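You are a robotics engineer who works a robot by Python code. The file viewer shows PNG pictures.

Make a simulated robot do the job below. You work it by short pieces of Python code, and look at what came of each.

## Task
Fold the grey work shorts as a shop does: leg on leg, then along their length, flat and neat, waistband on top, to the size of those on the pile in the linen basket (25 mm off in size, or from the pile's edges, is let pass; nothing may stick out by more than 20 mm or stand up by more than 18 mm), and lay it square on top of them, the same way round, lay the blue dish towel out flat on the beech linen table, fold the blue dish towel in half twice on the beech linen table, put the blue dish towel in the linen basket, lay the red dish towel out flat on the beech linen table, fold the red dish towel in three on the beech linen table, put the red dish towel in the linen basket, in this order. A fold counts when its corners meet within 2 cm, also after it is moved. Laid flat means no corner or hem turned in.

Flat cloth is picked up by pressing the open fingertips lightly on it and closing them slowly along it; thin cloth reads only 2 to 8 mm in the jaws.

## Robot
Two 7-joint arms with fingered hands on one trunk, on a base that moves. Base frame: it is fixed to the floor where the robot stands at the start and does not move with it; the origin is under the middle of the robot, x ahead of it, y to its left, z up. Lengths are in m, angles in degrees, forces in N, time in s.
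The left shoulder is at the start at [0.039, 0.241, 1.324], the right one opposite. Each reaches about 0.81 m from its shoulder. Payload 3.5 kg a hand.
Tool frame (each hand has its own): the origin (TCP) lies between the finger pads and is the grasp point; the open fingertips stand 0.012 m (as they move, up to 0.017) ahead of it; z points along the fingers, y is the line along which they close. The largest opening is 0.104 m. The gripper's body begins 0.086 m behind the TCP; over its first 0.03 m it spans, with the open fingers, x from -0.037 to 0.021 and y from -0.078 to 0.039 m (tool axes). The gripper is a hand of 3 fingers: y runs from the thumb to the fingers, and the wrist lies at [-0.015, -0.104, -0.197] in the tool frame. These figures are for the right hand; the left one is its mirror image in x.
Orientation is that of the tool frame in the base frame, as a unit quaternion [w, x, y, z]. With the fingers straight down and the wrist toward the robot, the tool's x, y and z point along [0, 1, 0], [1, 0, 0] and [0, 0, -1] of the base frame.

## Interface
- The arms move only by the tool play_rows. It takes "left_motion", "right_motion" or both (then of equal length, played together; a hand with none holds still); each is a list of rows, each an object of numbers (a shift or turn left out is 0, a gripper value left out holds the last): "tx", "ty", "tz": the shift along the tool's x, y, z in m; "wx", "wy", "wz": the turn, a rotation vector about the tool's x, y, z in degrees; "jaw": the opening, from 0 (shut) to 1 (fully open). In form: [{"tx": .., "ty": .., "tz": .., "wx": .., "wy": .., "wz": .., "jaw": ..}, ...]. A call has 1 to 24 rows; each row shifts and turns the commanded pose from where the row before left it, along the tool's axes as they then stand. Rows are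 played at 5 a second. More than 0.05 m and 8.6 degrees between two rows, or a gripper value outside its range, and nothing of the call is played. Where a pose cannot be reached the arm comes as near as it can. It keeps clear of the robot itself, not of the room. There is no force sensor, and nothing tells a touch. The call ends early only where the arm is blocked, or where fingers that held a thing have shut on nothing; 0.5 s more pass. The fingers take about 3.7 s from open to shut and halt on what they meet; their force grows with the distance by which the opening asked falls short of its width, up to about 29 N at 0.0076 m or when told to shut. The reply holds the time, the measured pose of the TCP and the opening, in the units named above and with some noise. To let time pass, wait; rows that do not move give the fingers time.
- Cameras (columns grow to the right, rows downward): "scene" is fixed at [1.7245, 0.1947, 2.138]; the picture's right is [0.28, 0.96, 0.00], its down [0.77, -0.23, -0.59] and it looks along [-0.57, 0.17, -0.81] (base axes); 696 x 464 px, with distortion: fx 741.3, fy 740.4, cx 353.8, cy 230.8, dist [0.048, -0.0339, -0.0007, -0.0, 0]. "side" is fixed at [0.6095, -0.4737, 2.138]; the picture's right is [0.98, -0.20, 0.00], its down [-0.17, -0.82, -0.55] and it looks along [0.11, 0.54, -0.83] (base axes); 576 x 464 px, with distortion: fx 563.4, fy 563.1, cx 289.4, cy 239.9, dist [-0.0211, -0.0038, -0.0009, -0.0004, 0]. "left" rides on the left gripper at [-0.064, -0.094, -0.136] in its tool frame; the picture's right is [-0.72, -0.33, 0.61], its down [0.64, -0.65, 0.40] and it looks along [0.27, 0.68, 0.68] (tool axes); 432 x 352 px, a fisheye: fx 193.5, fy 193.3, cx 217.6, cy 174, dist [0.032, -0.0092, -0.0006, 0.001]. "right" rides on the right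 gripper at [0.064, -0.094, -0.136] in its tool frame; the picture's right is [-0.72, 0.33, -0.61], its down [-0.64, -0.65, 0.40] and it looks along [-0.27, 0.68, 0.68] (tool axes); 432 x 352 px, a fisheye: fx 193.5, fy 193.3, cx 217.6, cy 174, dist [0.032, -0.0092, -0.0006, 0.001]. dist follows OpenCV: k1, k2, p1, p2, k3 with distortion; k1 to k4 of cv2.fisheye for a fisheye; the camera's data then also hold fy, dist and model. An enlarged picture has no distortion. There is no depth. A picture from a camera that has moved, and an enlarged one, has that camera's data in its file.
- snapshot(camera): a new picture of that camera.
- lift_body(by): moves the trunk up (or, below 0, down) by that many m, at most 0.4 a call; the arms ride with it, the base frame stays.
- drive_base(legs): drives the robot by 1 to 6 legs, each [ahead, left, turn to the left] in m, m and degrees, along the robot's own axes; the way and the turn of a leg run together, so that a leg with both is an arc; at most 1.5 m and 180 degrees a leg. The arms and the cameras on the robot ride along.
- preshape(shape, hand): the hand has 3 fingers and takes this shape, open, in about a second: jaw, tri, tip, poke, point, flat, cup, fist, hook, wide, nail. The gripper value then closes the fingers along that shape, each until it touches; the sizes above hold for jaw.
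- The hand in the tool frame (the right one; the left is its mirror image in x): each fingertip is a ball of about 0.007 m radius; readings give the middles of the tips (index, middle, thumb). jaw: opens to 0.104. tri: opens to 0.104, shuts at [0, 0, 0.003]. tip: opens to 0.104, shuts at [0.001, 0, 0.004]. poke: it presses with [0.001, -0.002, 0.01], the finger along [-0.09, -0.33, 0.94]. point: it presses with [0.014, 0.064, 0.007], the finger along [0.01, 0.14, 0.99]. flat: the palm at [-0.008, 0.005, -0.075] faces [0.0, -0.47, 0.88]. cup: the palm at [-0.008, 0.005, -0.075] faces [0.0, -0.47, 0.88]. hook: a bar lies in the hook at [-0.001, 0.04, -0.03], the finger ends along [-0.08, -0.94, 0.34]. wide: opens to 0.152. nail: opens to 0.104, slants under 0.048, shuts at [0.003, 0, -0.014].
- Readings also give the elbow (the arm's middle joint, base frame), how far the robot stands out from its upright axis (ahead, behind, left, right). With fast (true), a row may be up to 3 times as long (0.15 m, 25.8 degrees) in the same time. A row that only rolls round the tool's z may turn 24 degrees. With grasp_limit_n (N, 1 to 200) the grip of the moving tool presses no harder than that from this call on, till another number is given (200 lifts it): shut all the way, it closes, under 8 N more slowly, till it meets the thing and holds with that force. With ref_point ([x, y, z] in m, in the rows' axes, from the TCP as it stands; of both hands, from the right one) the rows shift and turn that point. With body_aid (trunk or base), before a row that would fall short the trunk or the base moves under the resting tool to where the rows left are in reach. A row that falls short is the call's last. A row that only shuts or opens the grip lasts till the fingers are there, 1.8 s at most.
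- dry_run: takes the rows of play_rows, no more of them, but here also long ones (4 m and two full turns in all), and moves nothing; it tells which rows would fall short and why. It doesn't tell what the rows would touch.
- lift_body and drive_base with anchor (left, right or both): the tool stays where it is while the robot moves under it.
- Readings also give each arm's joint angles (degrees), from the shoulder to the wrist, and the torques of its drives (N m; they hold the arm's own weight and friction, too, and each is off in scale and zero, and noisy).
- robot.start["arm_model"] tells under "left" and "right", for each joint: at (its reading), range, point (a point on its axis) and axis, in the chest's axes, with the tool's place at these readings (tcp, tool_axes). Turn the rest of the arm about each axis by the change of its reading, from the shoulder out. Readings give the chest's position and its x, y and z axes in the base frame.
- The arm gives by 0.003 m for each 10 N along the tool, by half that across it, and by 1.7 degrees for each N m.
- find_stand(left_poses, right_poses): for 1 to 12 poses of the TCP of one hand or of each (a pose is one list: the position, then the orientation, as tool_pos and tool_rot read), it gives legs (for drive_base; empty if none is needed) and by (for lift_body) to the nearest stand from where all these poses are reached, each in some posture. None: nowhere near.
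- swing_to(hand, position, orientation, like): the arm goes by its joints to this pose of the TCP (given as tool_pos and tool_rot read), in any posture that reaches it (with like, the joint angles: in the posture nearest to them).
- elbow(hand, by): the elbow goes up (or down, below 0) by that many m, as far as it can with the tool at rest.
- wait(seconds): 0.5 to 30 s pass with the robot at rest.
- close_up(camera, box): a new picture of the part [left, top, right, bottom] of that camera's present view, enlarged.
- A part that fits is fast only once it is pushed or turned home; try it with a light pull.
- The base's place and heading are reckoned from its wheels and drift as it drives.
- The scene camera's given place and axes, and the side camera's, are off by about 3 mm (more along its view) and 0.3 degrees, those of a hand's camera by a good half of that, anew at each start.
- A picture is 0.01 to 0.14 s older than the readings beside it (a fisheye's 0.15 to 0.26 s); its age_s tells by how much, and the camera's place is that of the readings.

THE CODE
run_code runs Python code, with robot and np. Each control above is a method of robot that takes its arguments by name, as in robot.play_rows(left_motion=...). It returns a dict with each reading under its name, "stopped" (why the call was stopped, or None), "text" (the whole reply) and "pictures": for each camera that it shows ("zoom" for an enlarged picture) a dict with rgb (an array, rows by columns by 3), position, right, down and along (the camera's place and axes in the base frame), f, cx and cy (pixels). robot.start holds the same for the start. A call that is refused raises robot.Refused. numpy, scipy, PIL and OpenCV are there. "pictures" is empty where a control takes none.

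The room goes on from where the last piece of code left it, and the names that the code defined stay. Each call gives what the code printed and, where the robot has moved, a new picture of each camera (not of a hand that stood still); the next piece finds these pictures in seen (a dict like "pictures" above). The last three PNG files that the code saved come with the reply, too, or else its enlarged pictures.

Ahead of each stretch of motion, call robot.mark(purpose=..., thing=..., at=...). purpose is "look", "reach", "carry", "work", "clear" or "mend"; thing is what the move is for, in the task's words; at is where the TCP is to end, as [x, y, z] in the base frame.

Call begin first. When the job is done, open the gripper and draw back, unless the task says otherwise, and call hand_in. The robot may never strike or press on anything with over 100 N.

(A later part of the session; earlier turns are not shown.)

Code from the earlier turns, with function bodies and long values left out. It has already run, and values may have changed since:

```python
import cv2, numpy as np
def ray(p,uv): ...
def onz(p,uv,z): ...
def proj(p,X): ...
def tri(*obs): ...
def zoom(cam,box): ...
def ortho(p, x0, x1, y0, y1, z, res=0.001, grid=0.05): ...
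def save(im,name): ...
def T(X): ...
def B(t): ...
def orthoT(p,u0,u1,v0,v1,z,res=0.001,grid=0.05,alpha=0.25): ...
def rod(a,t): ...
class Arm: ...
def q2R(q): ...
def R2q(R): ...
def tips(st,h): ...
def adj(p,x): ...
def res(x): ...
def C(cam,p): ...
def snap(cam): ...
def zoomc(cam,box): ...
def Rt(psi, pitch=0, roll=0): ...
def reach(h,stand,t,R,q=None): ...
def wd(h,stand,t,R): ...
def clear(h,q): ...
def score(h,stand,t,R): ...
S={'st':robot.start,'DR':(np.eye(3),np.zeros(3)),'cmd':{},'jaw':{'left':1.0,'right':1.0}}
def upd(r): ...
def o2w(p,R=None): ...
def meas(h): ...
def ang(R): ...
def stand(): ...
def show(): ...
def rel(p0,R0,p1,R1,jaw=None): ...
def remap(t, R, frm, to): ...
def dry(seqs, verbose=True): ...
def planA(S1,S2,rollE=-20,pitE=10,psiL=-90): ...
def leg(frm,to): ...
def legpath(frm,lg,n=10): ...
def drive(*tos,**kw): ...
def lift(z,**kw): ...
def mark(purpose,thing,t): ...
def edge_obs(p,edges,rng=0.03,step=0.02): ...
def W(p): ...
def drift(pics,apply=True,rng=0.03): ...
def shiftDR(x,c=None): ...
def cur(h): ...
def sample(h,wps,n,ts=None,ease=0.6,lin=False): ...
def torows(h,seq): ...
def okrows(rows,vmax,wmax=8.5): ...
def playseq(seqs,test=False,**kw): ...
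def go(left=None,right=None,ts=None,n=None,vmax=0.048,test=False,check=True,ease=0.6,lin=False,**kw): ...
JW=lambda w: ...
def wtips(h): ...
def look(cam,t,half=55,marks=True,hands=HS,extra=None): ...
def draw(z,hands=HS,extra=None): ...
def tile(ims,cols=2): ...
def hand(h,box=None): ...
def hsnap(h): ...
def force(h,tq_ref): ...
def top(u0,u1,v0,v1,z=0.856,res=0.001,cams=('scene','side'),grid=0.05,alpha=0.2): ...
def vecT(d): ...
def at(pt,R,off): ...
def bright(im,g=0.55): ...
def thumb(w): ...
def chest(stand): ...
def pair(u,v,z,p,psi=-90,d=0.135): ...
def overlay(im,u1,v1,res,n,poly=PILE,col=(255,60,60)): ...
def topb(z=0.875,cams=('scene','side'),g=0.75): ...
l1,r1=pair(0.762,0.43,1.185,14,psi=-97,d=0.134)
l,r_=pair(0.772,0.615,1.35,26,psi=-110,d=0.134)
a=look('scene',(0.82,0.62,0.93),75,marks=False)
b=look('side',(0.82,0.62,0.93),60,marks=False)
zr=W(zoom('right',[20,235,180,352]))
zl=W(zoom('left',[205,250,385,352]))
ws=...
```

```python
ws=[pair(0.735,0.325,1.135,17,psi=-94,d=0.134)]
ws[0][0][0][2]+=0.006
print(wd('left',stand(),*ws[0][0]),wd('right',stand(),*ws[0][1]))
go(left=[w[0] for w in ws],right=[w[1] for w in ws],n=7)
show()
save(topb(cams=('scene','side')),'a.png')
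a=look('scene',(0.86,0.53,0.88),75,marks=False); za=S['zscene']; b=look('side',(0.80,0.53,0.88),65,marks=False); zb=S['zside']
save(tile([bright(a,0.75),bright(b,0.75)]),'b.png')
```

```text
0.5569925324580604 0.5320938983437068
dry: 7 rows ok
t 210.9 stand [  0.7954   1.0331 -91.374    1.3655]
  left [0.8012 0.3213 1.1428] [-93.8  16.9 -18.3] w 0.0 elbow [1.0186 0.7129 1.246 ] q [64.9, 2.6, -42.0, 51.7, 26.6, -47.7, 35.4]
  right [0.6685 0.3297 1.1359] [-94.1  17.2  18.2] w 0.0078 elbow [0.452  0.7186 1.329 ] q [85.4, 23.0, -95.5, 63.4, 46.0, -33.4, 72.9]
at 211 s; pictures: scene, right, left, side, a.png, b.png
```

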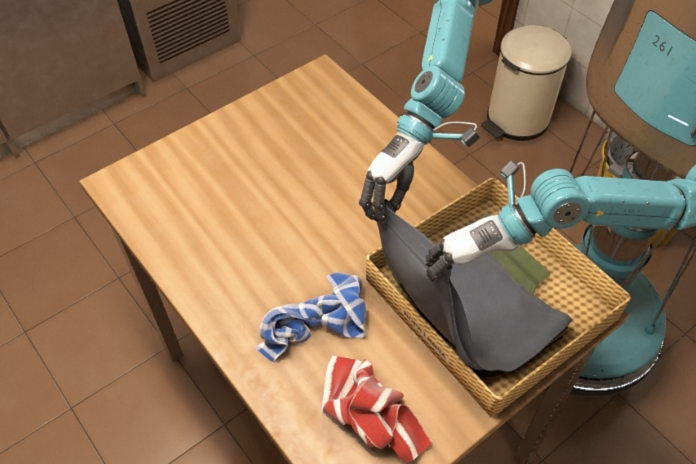

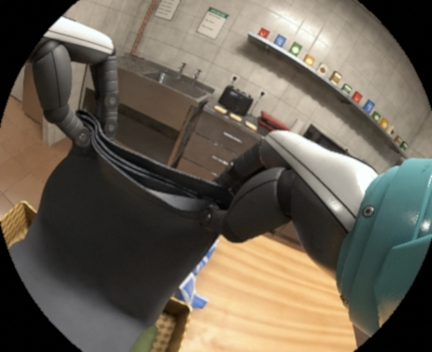

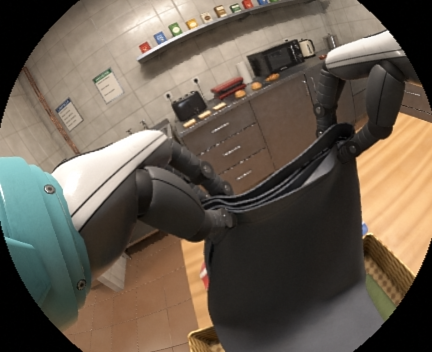

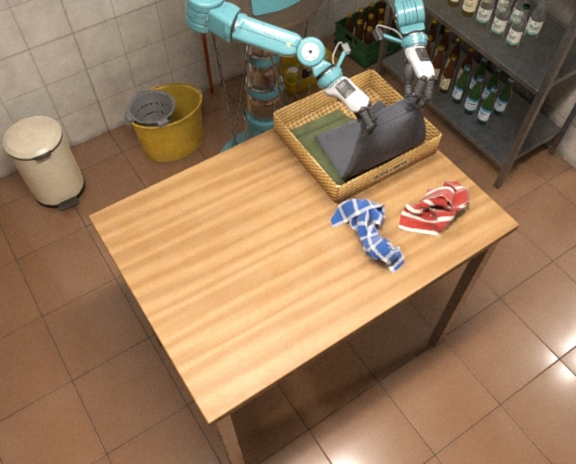

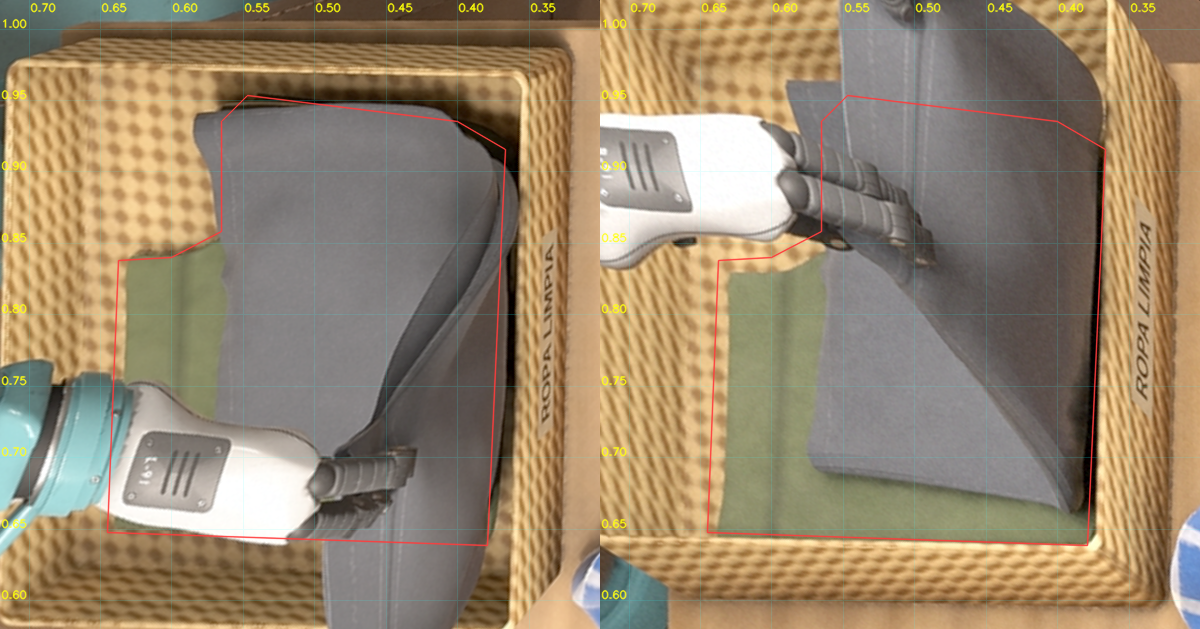

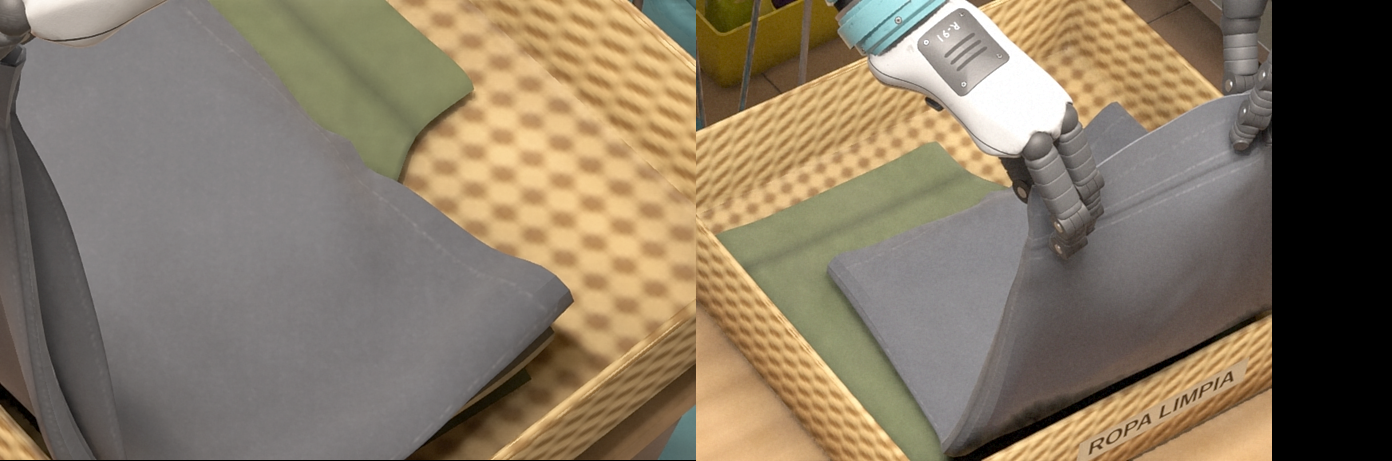

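```python
mark('work','grey work shorts',(0.678,0.595,0.922))
ws=[pair(0.738,0.41,1.108,28,psi=-93,d=0.135),pair(0.741,0.50,1.04,35,psi=-92,d=0.135),pair(0.743,0.562,0.968,32,psi=-92,d=0.135),pair(0.744,0.592,0.925,24,psi=-92,d=0.135)]
go(left=[w[0] for w in ws],right=[w[1] for w in ws],ts=[5,10.5,15.5,20],n=20,ease=0.3)
show()
save(topb(z=0.885,cams=('scene','side')),'a.png')
a=look('scene',(0.80,0.50,0.89),125,marks=False); za=S['zscene']; b=look('side',(0.80,0.50,0.89),90,marks=False); zb=S['zside']
save(tile([bright(a,0.75),bright(b,0.75)]),'b.png')
```

```text
dry: 20 rows ok
t 216.0 stand [  0.7954   1.0331 -91.374    1.3648]
  left [0.8094 0.5903 0.927 ] [-91.5  23.9 -18.4] w 0.0 elbow [1.0922 0.9505 1.07  ] q [5.6, 15.6, -45.2, 100.7, -29.6, -40.6, 68.7]
  right [0.6774 0.5938 0.9256] [-92.   24.1  18. ] w 0.0078 elbow [0.3713 0.8462 1.177 ] q [43.5, 40.7, -96.1, 105.5, -31.3, -56.0, 118.8]
at 216 s; pictures: scene, right, left, side, a.png, b.png
```

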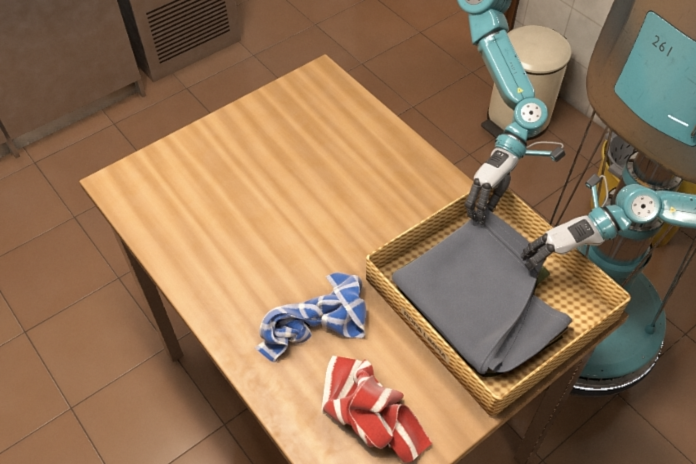

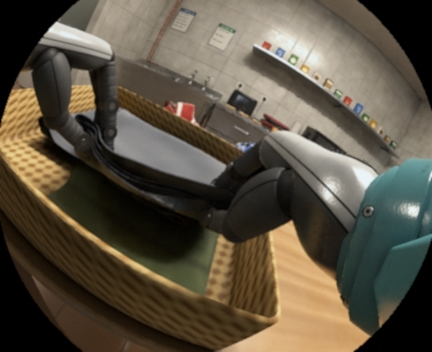

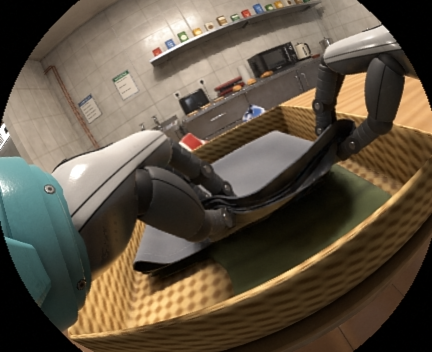

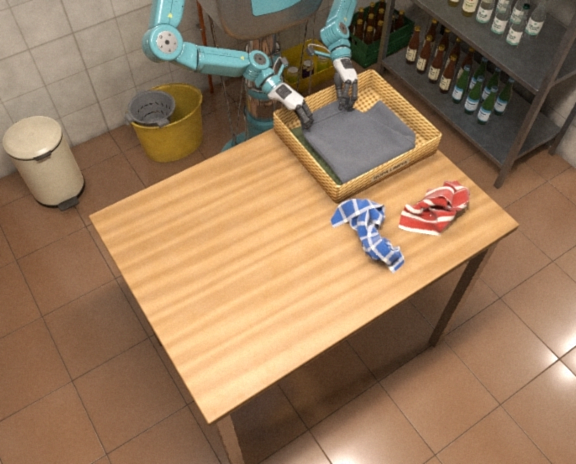

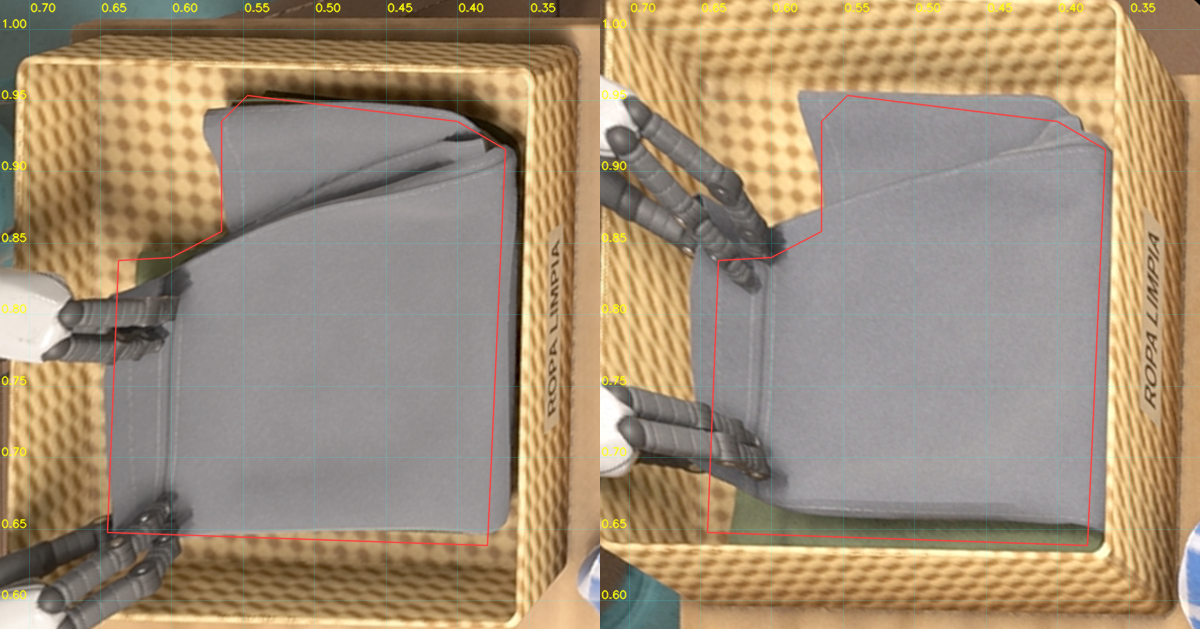

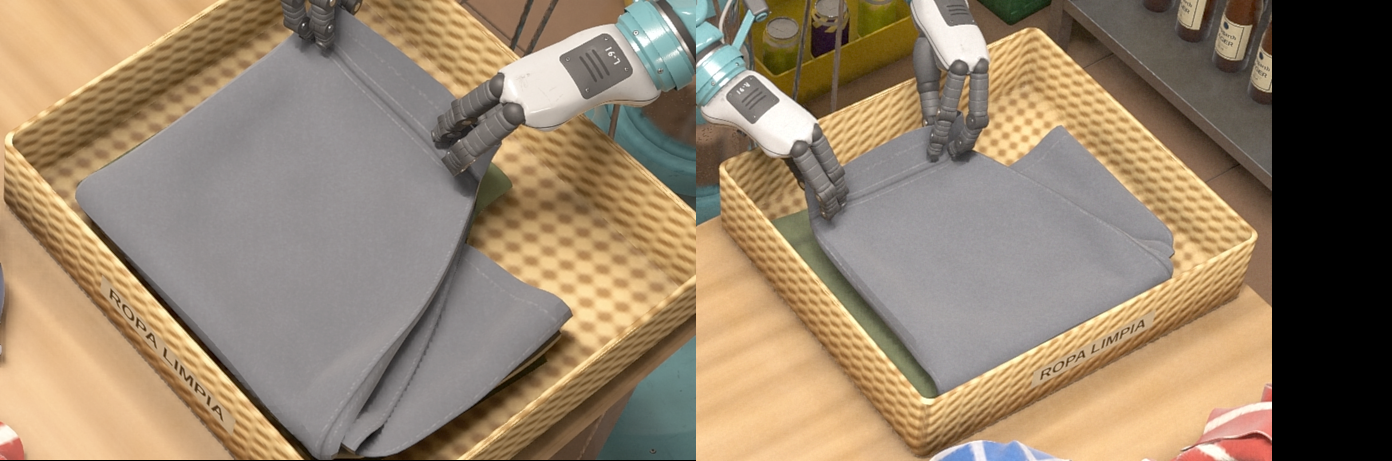

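```python
mark('clear','grey work shorts',(0.675,0.63,1.0))
ws=[(pair(0.741,0.604,0.917,18,psi=-92,d=0.136),0.0),(pair(0.741,0.603,0.919,17,psi=-92,d=0.136),JW(0.018)),(pair(0.741,0.612,0.955,17,psi=-92,d=0.14),JW(0.028)),(pair(0.741,0.635,1.005,17,psi=-92,d=0.16),JW(0.03))]
go(left=[(*w[0],j) for w,j in ws],right=[(*w[1],j) for w,j in ws],ts=[3,8,12,16],n=16,ease=0)
show()
save(topb(z=0.885,cams=('scene','side')),'a.png')
a=look('scene',(0.80,0.50,0.89),125,marks=False); za=S['zscene']; b=look('side',(0.80,0.50,0.89),90,marks=False); zb=S['zside']
save(tile([bright(a,0.75),bright(b,0.75)]),'b.png')
```

```text
dry: 16 rows ok
t 219.8 stand [  0.7954   1.0331 -91.374    1.365 ]
  left [0.8194 0.6335 1.0063] [-91.8  17.1 -18.4] w 0.0281 elbow [1.1187 0.9443 1.078 ] q [7.0, 21.0, -46.5, 123.6, -14.4, -64.0, 59.5]
  right [0.661  0.6377 1.0055] [-92.   17.4  17.8] w 0.03 elbow [0.328  0.8537 1.223 ] q [50.3, 51.6, -95.0, 129.0, -13.1, -64.6, 107.3]
at 220 s; pictures: scene, right, left, side, a.png, b.png
```

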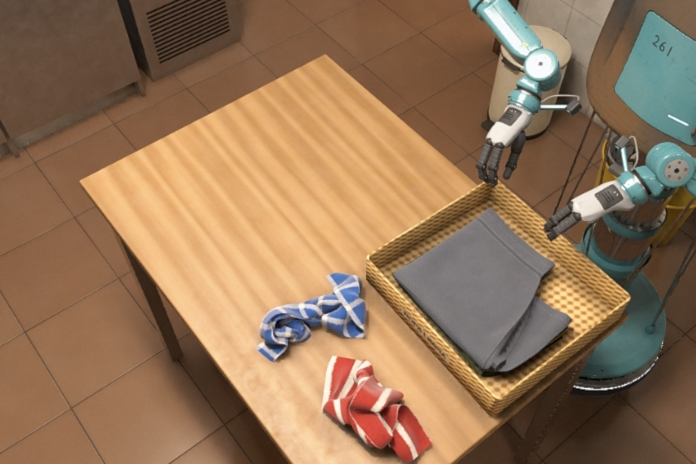

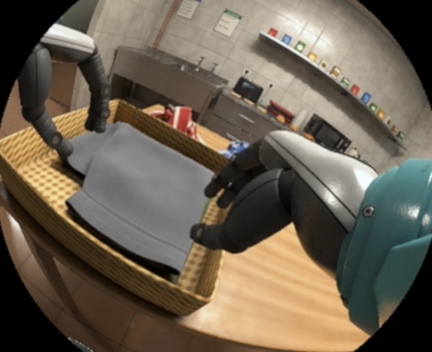

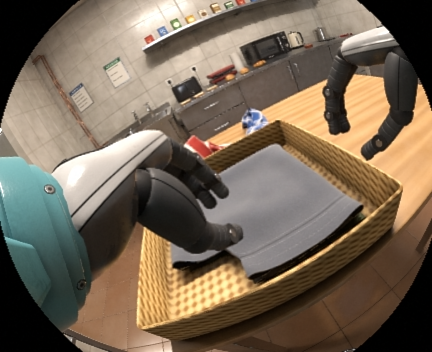

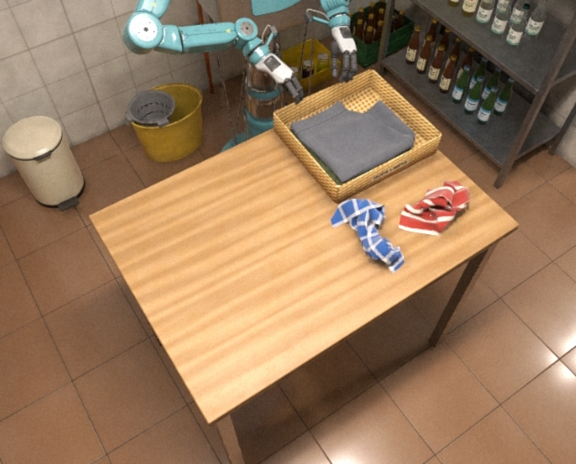

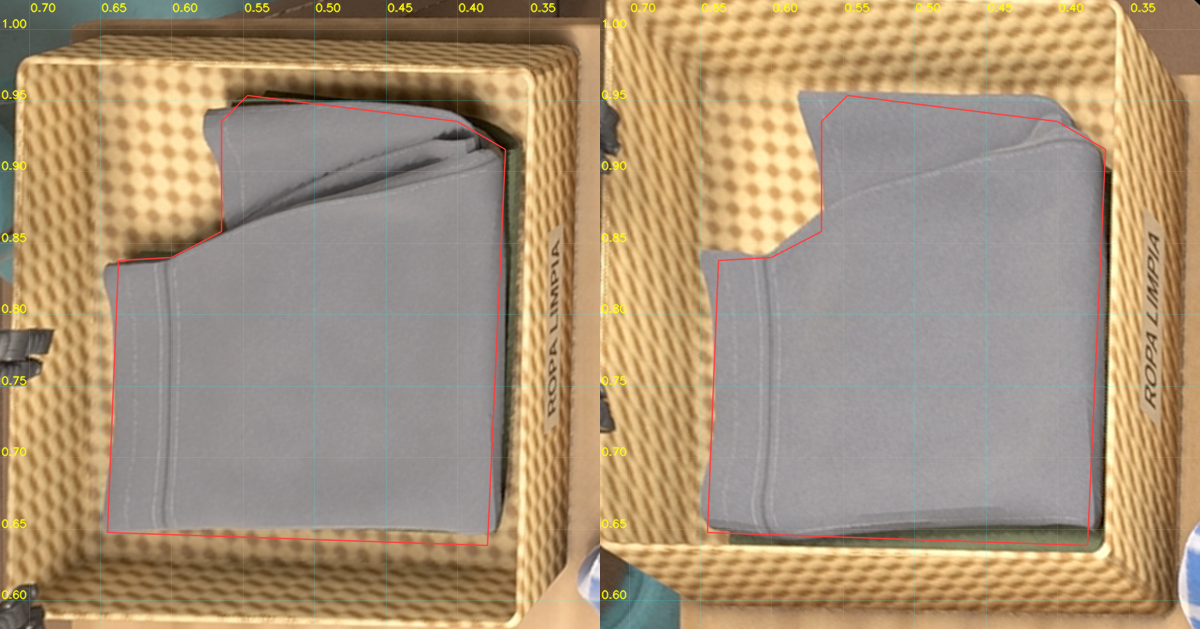

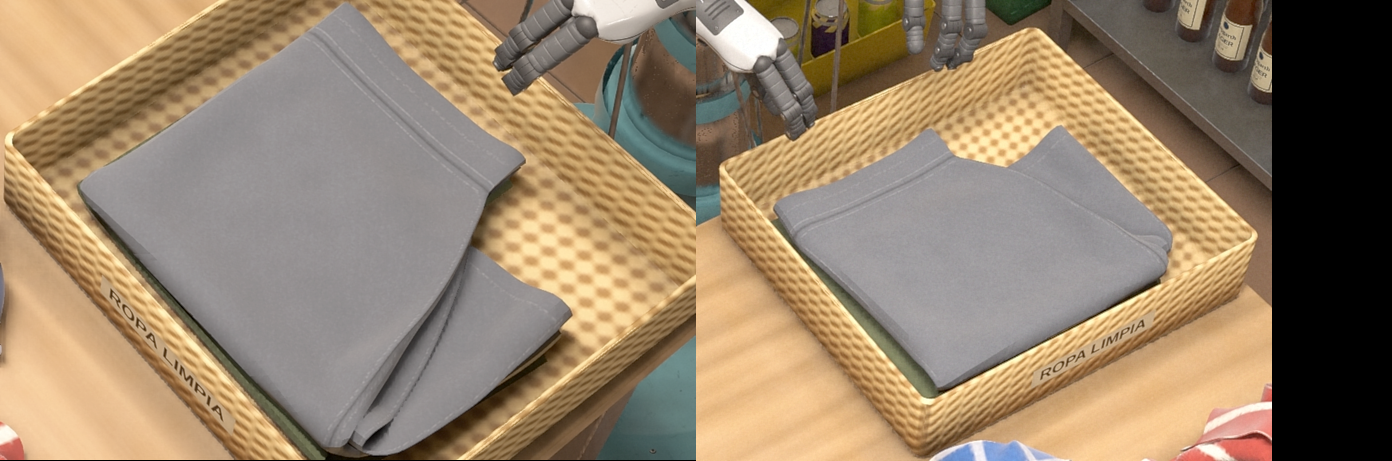

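```python
for n,a,b in [('waist far',(525,160),(234,129)),('waist near',(346,3),(79,203)),('band end',(487,198),(258,156)),('hem corner',(571,314),(365,126)),('fold near',(80,188),(243,389))]:
    X,e=tri((za,a),(zb,b)); print(n,T(X),e)
a=look('scene',(0.91,0.42,0.89),45,marks=False); zc=S['zscene']; b=look('side',(0.91,0.42,0.89),36,marks=False); zd=S['zside']
zl=W(zoom('left',[150,215,330,300])); zr=W(zoom('right',[50,110,210,290]))
save(tile([bright(a,0.75),bright(b,0.75),cv2.resize(bright(zl['rgb'],0.6),None,fx=1.5,fy=1.5),cv2.resize(bright(zr['rgb'],0.6),None,fx=1.5,fy=1.5)]),'b.png')
```

```text
waist far [0.8375 0.6407 0.8932] [0.0002, 0.0002]
waist near [0.6523 0.641  0.8927] [0.0001, 0.0001]
band end [0.84   0.6016 0.8851] [0.0016, 0.0016]
hem corner [0.9457 0.5684 0.8974] [0.0008, 0.0008]
fold near [0.6514 0.3735 0.8849] [0.0006, 0.0006]
at 220 s; pictures: b.png
```

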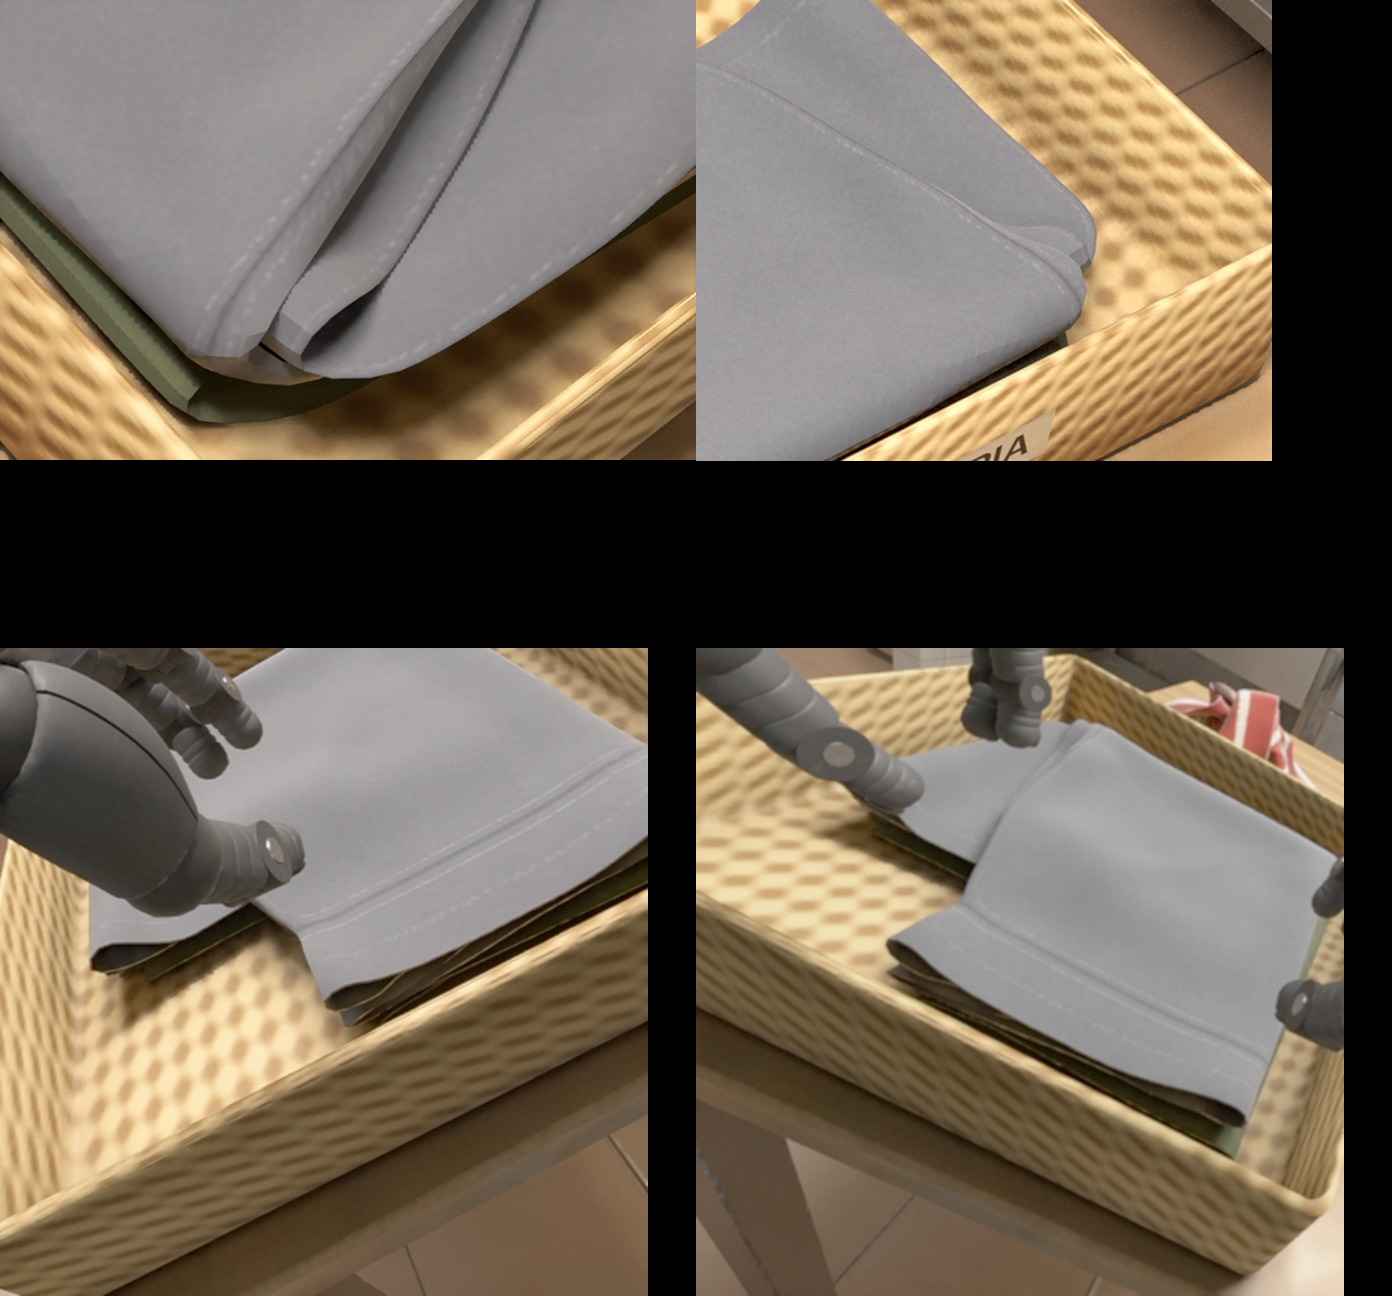

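```python
def hmap(pa,pb,u0,u1,v0,v1,zs,res=0.001,win=9,s1=1.0,s2=5):
    sc_=[]
    for z in zs:
        A=[orthoT(p,u0,u1,v0,v1,z,res=res,grid=0).astype(np.float32).mean(2) for p in (pa,pb)]
        A=[np.log(a+5) for a in A]; A=[cv2.GaussianBlur(a,(0,0),s1)-cv2.GaussianBlur(a,(0,0),s2) for a in A]
        A=[np.tanh(a/0.01) for a in A]
        g=lambda x: cv2.GaussianBlur(x,(0,0),win)
        sc_.append(g(A[0]*A[1])/np.sqrt(g(A[0]**2)*g(A[1]**2)+1e-9))
    sc_=np.array(sc_); return np.array(zs)[sc_.argmax(0)],sc_.max(0)
zs=np.arange(0.856,0.916,0.002)
Hm,Q=hmap(za,zb,0.62,0.98,0.34,0.68,zs,win=10)
im=cv2.applyColorMap(((Hm-0.856)/0.06*255).astype(np.uint8),cv2.COLORMAP_JET)[...,::-1].copy(); im[Q<0.25]=0
im=cv2.resize(im,None,fx=2,fy=2,interpolation=cv2.INTER_NEAREST)
for r in range(15,360,25):
    for c in range(15,340,25):
        if Q[r,c]>0.25: cv2.putText(im,'%d'%round((Hm[r,c]-0.8)*1000),(2*c-8,2*r+4),0,0.4,(0,0,0),1,cv2.LINE_AA)
save(np.hstack([im,cv2.resize(orthoT(za,0.62,0.98,0.34,0.68,0.885),im.shape[1::-1])]),'a.png')
for n,a,b in [('seam at fold',(203,335),(378,296)),('inner fold',(300,345),(385,238))]:
    X,e=tri((zc,a),(zd,b)); print(n,T(X),e)
```

```text
seam at fold [0.9094 0.3696 0.8981] [0.0008, 0.0008]
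inner fold [0.9265 0.3855 0.9035] [0.0027, 0.0027]
at 220 s; pictures: a.png
```

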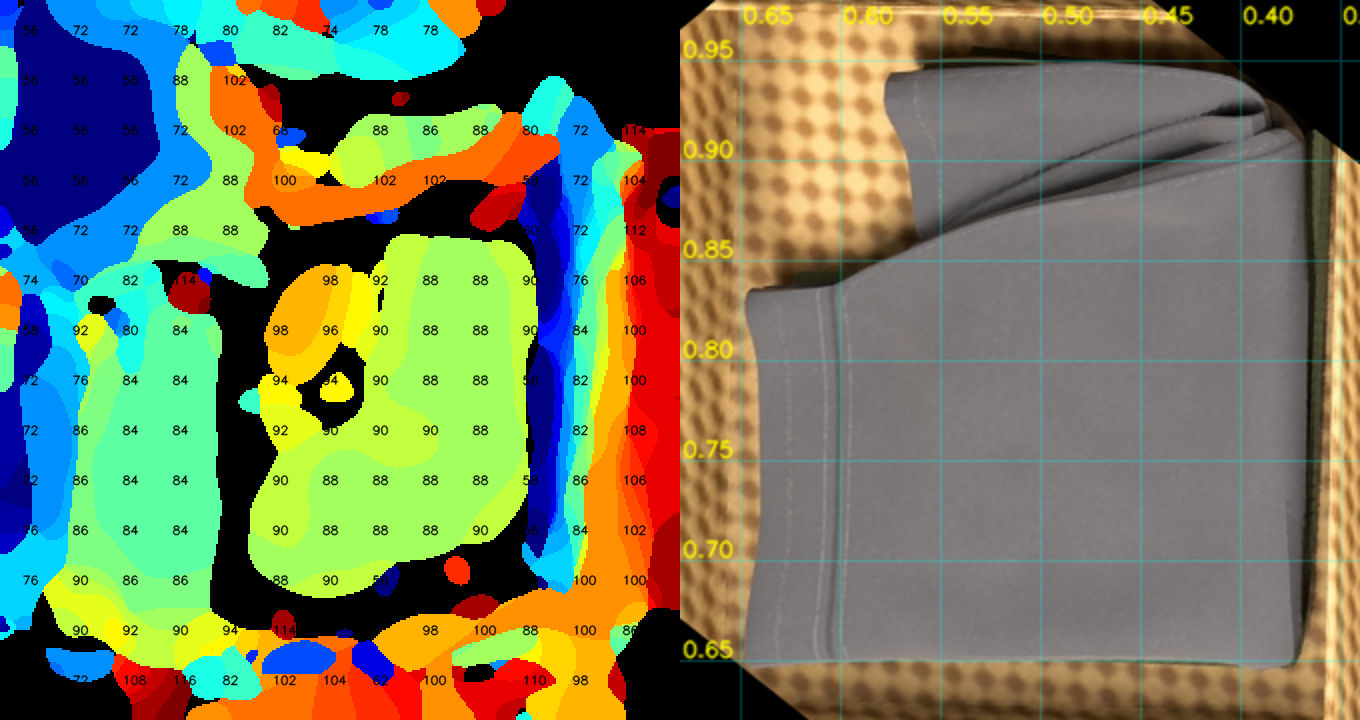

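```python
def hview(t,hu=0.07,hv=0.09,zs=np.arange(0.866,0.922,0.001),res=0.0005,win=9):
    look('scene',t,58); pa=S['zscene']; look('side',t,48); pb=S['zside']
    u0,u1,v0,v1=t[0]-hu,t[0]+hu,t[1]-hv,t[1]+hv
    Hm,Q=hmap(pa,pb,u0,u1,v0,v1,zs,res=res,win=win,s1=1.2,s2=5)
    base=orthoT(pa,u0,u1,v0,v1,0.895,res=res,grid=0.025); base=cv2.resize(bright(base,0.8),None,fx=2,fy=2)
    for r in range(10,Hm.shape[0],14):
        for c in range(10,Hm.shape[1],16):
            if Q[r,c]>0.4:
                h=round((Hm[r,c]-0.8)*1000); cv2.putText(base,'%d'%h,(2*c-8,2*r+4),0,0.36,(255,0,0) if h>=103 else (0,0,160),1,cv2.LINE_AA)
    return base
save(tile([hview((0.89,0.44,0.895)),hview((0.88,0.55,0.895)),hview((0.69,0.44,0.895)),hview((0.69,0.57,0.895))]),'a.png')
```

```text
at 220 s; pictures: a.png
```

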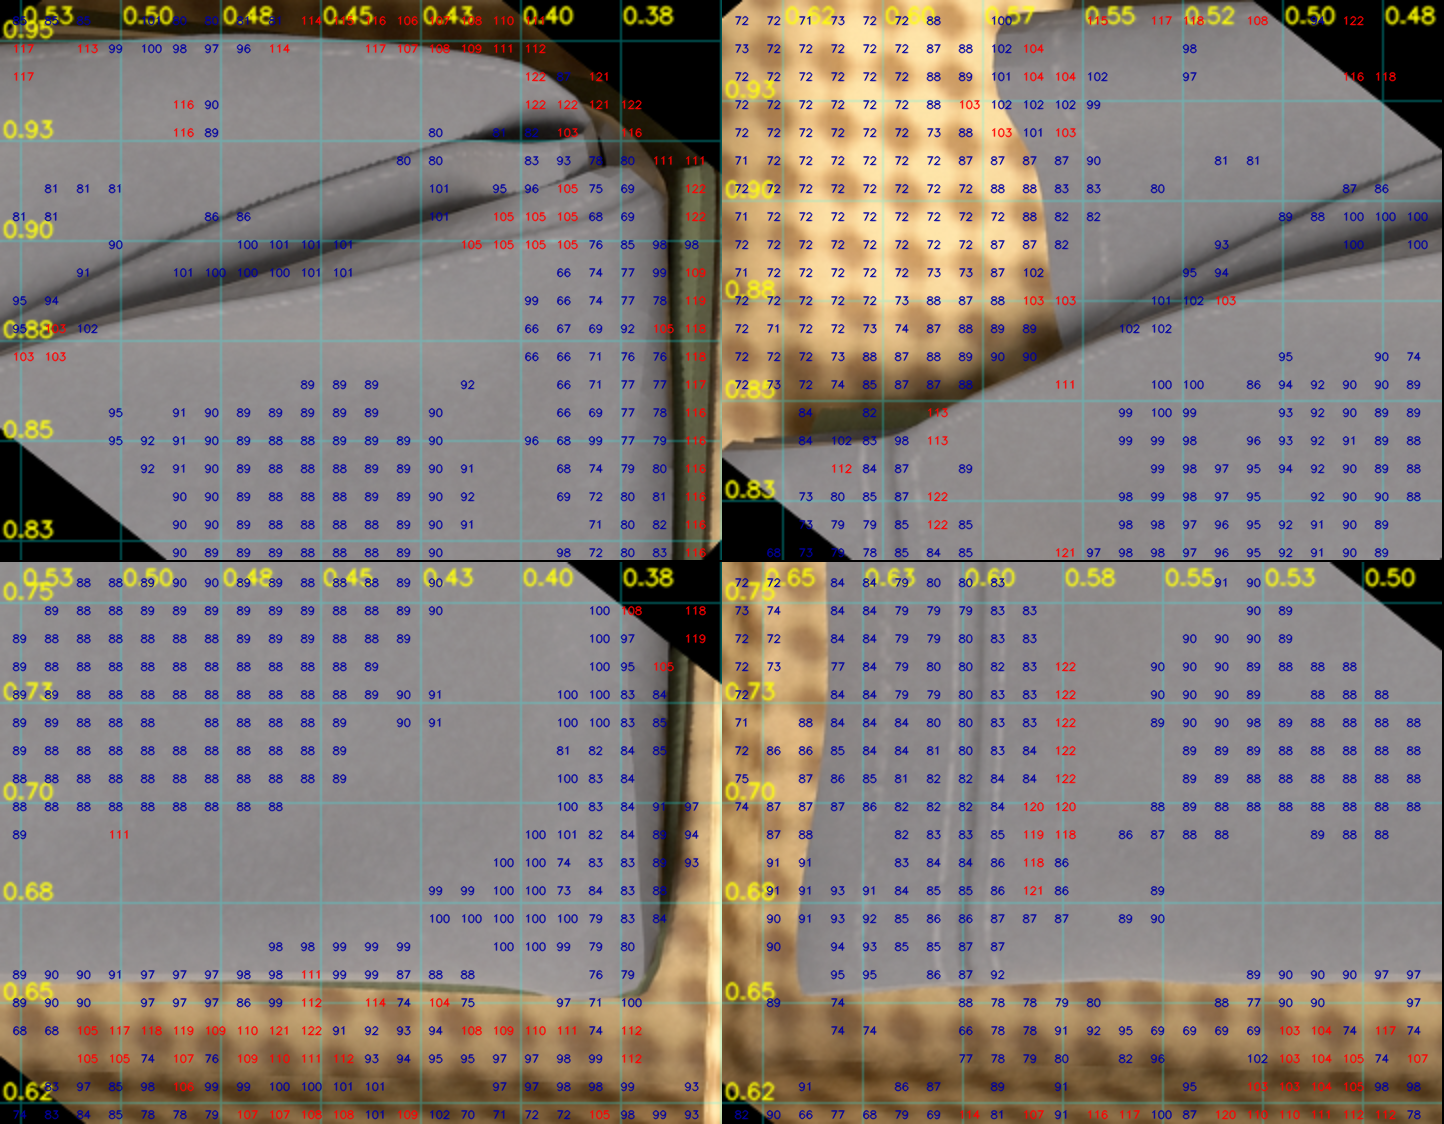

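```python
mark('work','grey work shorts',(0.899,0.426,0.886))
j=JW(0.055)
go(left=[((0.897,0.44,1.045),Rt(-82,4),j)],right=[((0.674,0.44,1.045),Rt(-88,4),j)],n=8)
lift(1.265)
go(left=[((0.899,0.426,0.912),Rt(-81,1.5)),((0.899,0.426,0.8855),Rt(-81,1.5))],right=[((0.674,0.427,0.912),Rt(-88,1.5)),((0.674,0.427,0.8855),Rt(-88,1.5))],ts=[3,8],n=8,ease=0.3)
show()
save(tile([look('scene',(0.80,0.45,0.89),110),look('side',(0.80,0.45,0.89),85)]),'b.png')
```

```text
dry: 8 rows ok
dry: 8 rows ok
t 226.4 stand [  0.7954   1.0331 -91.374    1.2656]
  left [0.8983 0.4257 0.8895] [-80.8   1.7  -0.1] w 0.0554 elbow [1.0427 0.7711 1.039 ] q [42.4, 6.3, -35.3, 76.2, -0.6, -75.7, 43.7]
  right [0.6741 0.4262 0.8893] [-88.    1.9  -0. ] w 0.0546 elbow [0.4809 0.7534 1.081 ] q [53.7, 16.8, -57.0, 74.6, 20.6, -65.6, 46.0]
at 227 s; pictures: scene, right, left, side, b.png
```

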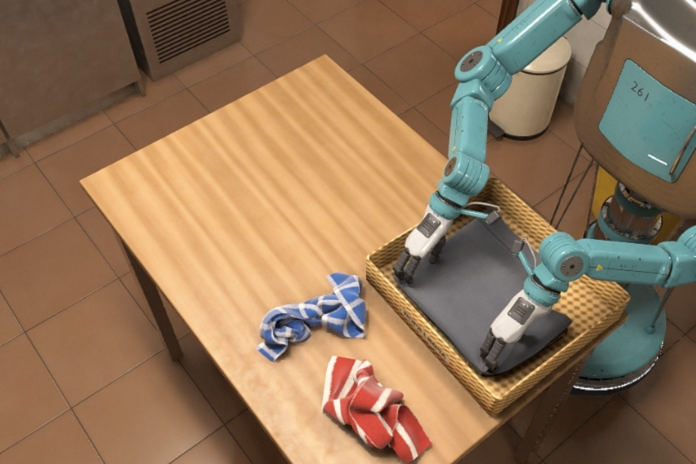

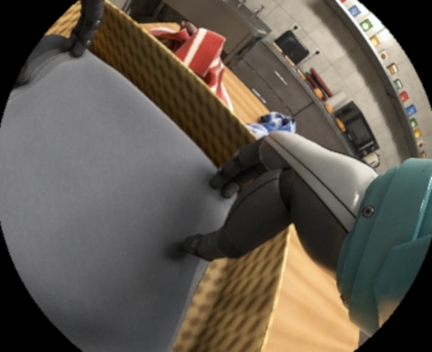

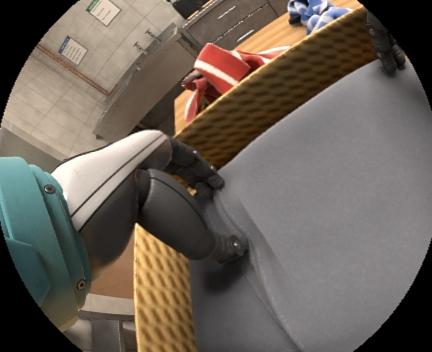

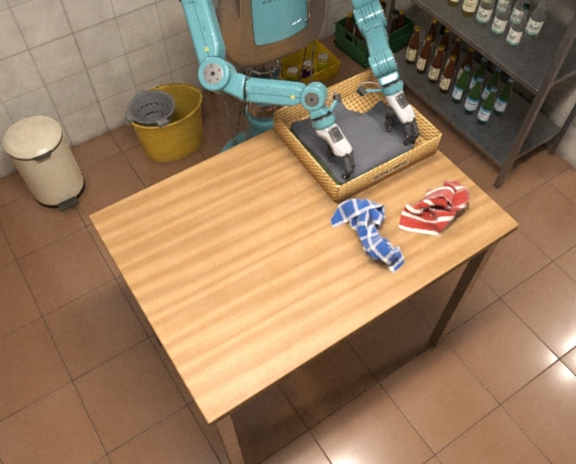

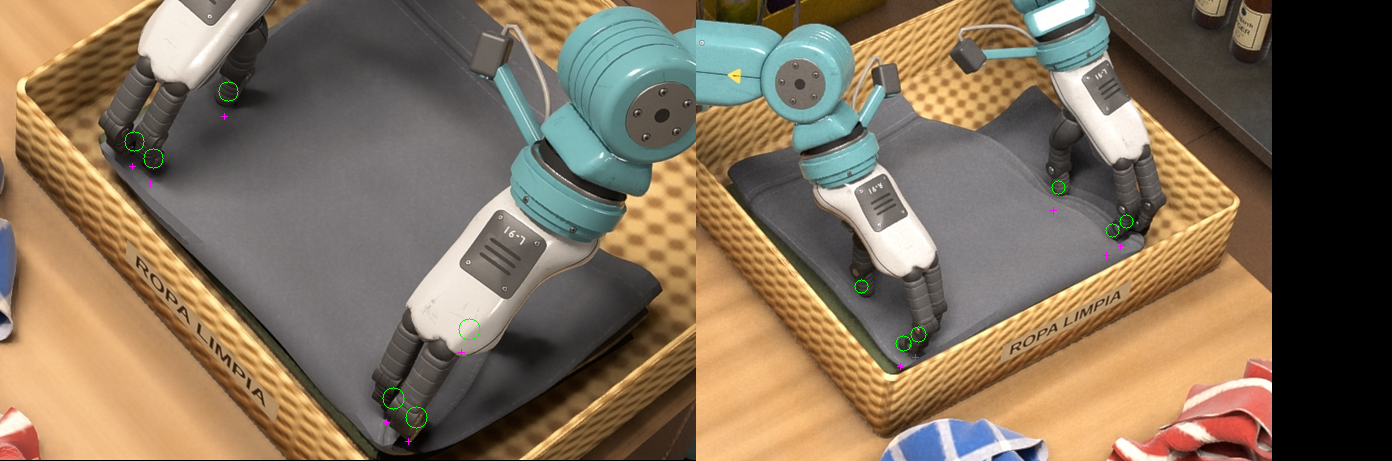

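```python
j=JW(0.052); RP=Rt(-158,9)
go(left=[((0.899,0.43,0.925),Rt(-85,2),j),((0.897,0.525,0.93),Rt(-150,8)),((0.897,0.539,0.912),RP),((0.897,0.539,0.879),RP),((0.897,0.539,0.879),RP),((0.89,0.54,0.965),RP)],
   right=[((0.676,0.427,0.92),Rt(-88,1.5)),((0.74,0.425,0.922),Rt(-91,1.5)),((0.75,0.424,0.91),Rt(-91,1.5)),((0.75,0.424,0.8865),Rt(-91,1.5)),((0.75,0.424,0.8865),Rt(-91,1.5)),((0.70,0.43,0.99),Rt(-91,1.5))],ts=[2,10,12,17,18,22],n=22,ease=0)
show()
save(tile([hview((0.89,0.44,0.895)),hview((0.88,0.55,0.895)),hview((0.69,0.44,0.895))]),'a.png')
```

```text
dry: 22 rows ok
t 231.8 stand [  0.7954   1.0331 -91.374    1.2655]
  left [0.89   0.5397 0.9637] [-158.     8.8    0.2] w 0.0523 elbow [1.1823 0.7922 1.074 ] q [42.9, 34.6, -39.3, 100.6, 70.7, -66.6, -27.1]
  right [0.7    0.4297 0.9882] [-90.7   1.4  -0.1] w 0.0562 elbow [0.4942 0.7299 1.111 ] q [60.8, 13.8, -53.2, 82.8, 22.6, -83.0, 47.6]
at 232 s; pictures: scene, right, left, side, a.png
```

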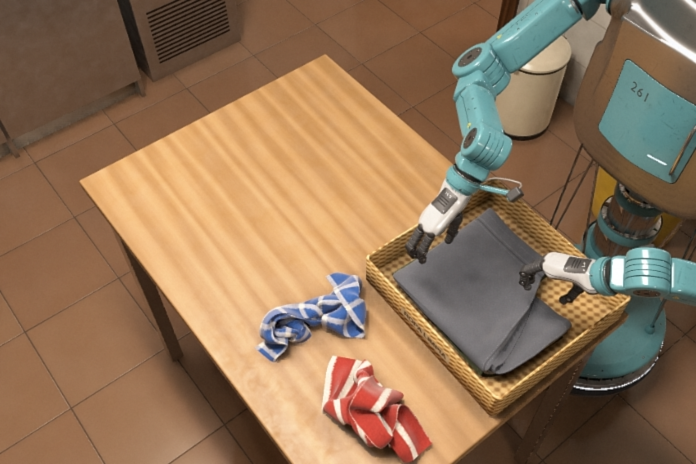

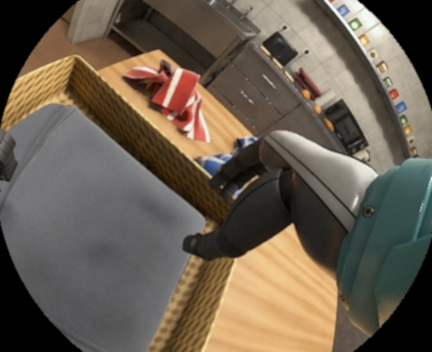

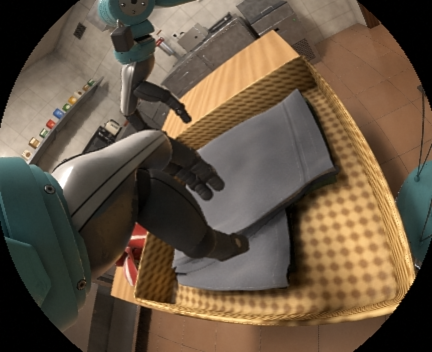

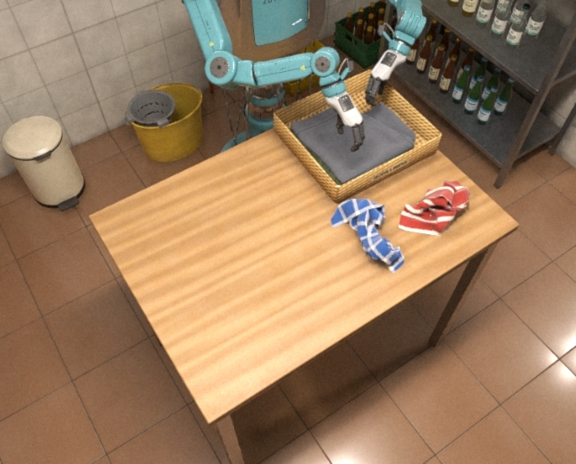

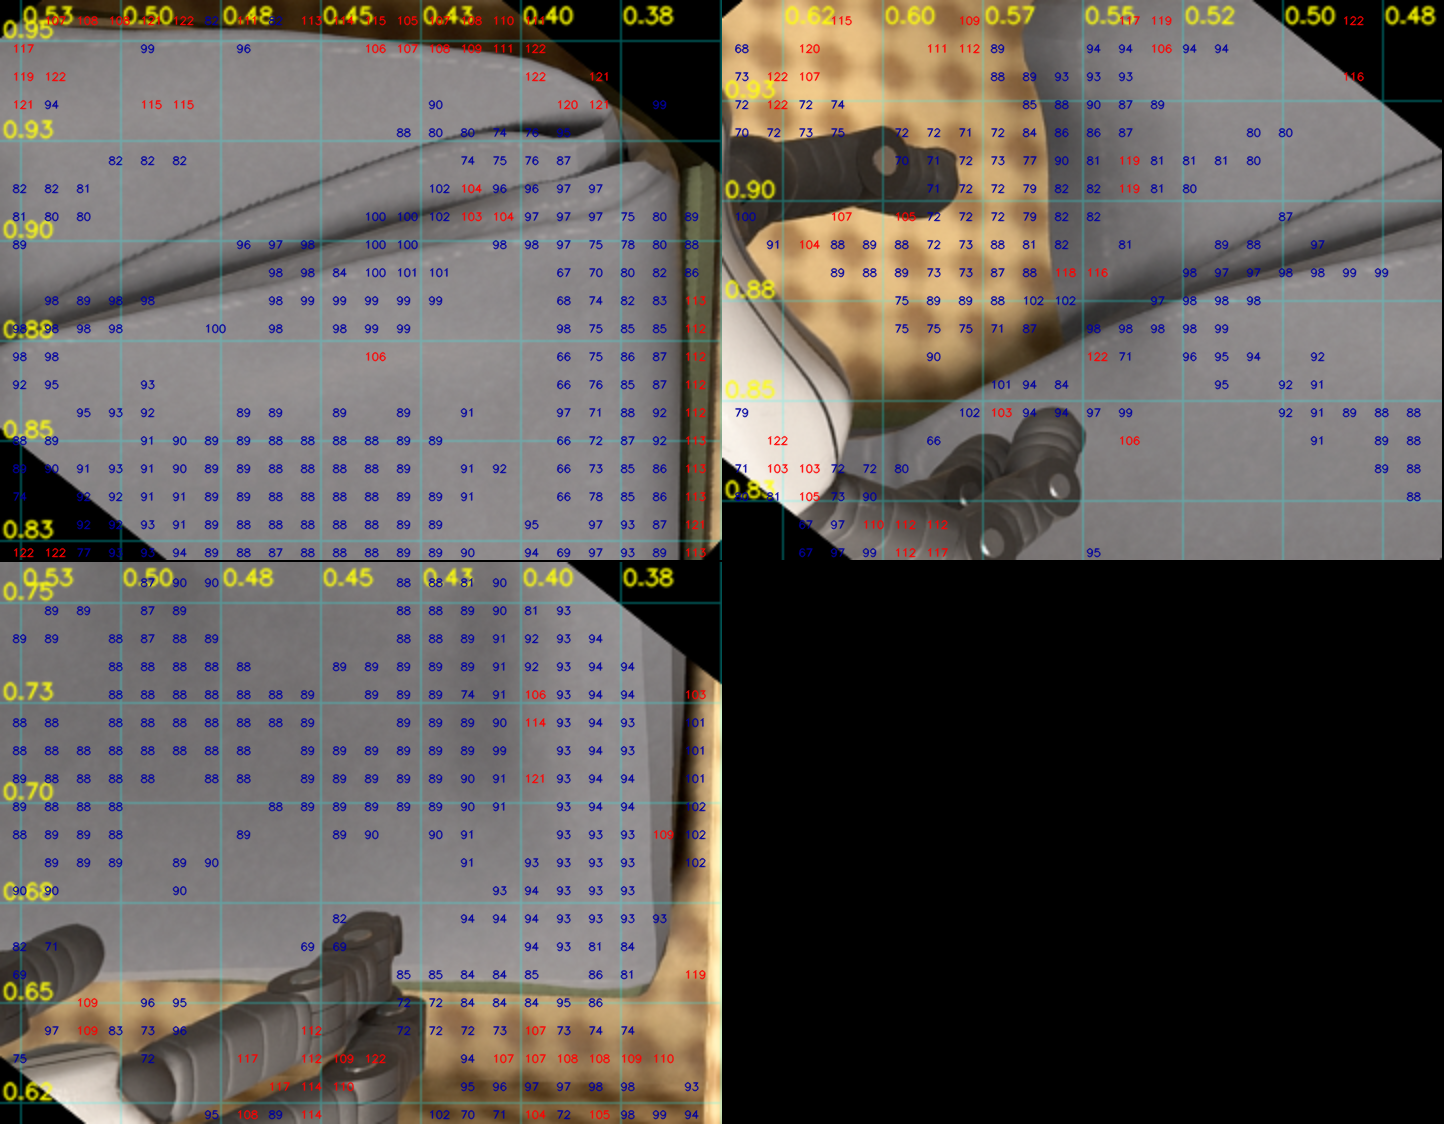

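```python
save(top(0.48,1.02,0.0,0.40,z=0.858,res=0.0007),'a')
save(look('scene',(0.63,0.2,0.86),70,marks=False),'b')
save(look('side',(0.63,0.2,0.86),70,marks=False),'c')
```

```text
Traceback (most recent call last):
  File "code93", line 1, in <module>
    save(top(0.48,1.02,0.0,0.40,z=0.858,res=0.0007),'a')
    ~~~~^^^^^^^^^^^^^^^^^^^^^^^^^^^^^^^^^^^^^^^^^^^^^^^^
  File "code2", line 60, in save
    def save(im,name): Image.fromarray(im).save(name)
                       ~~~~~~~~~~~~~~~~~~~~~~~~^^^^^^
ValueError: unknown file extension:
at 232 s; pictures: 453_zoom.png, 454_zoom.png
```

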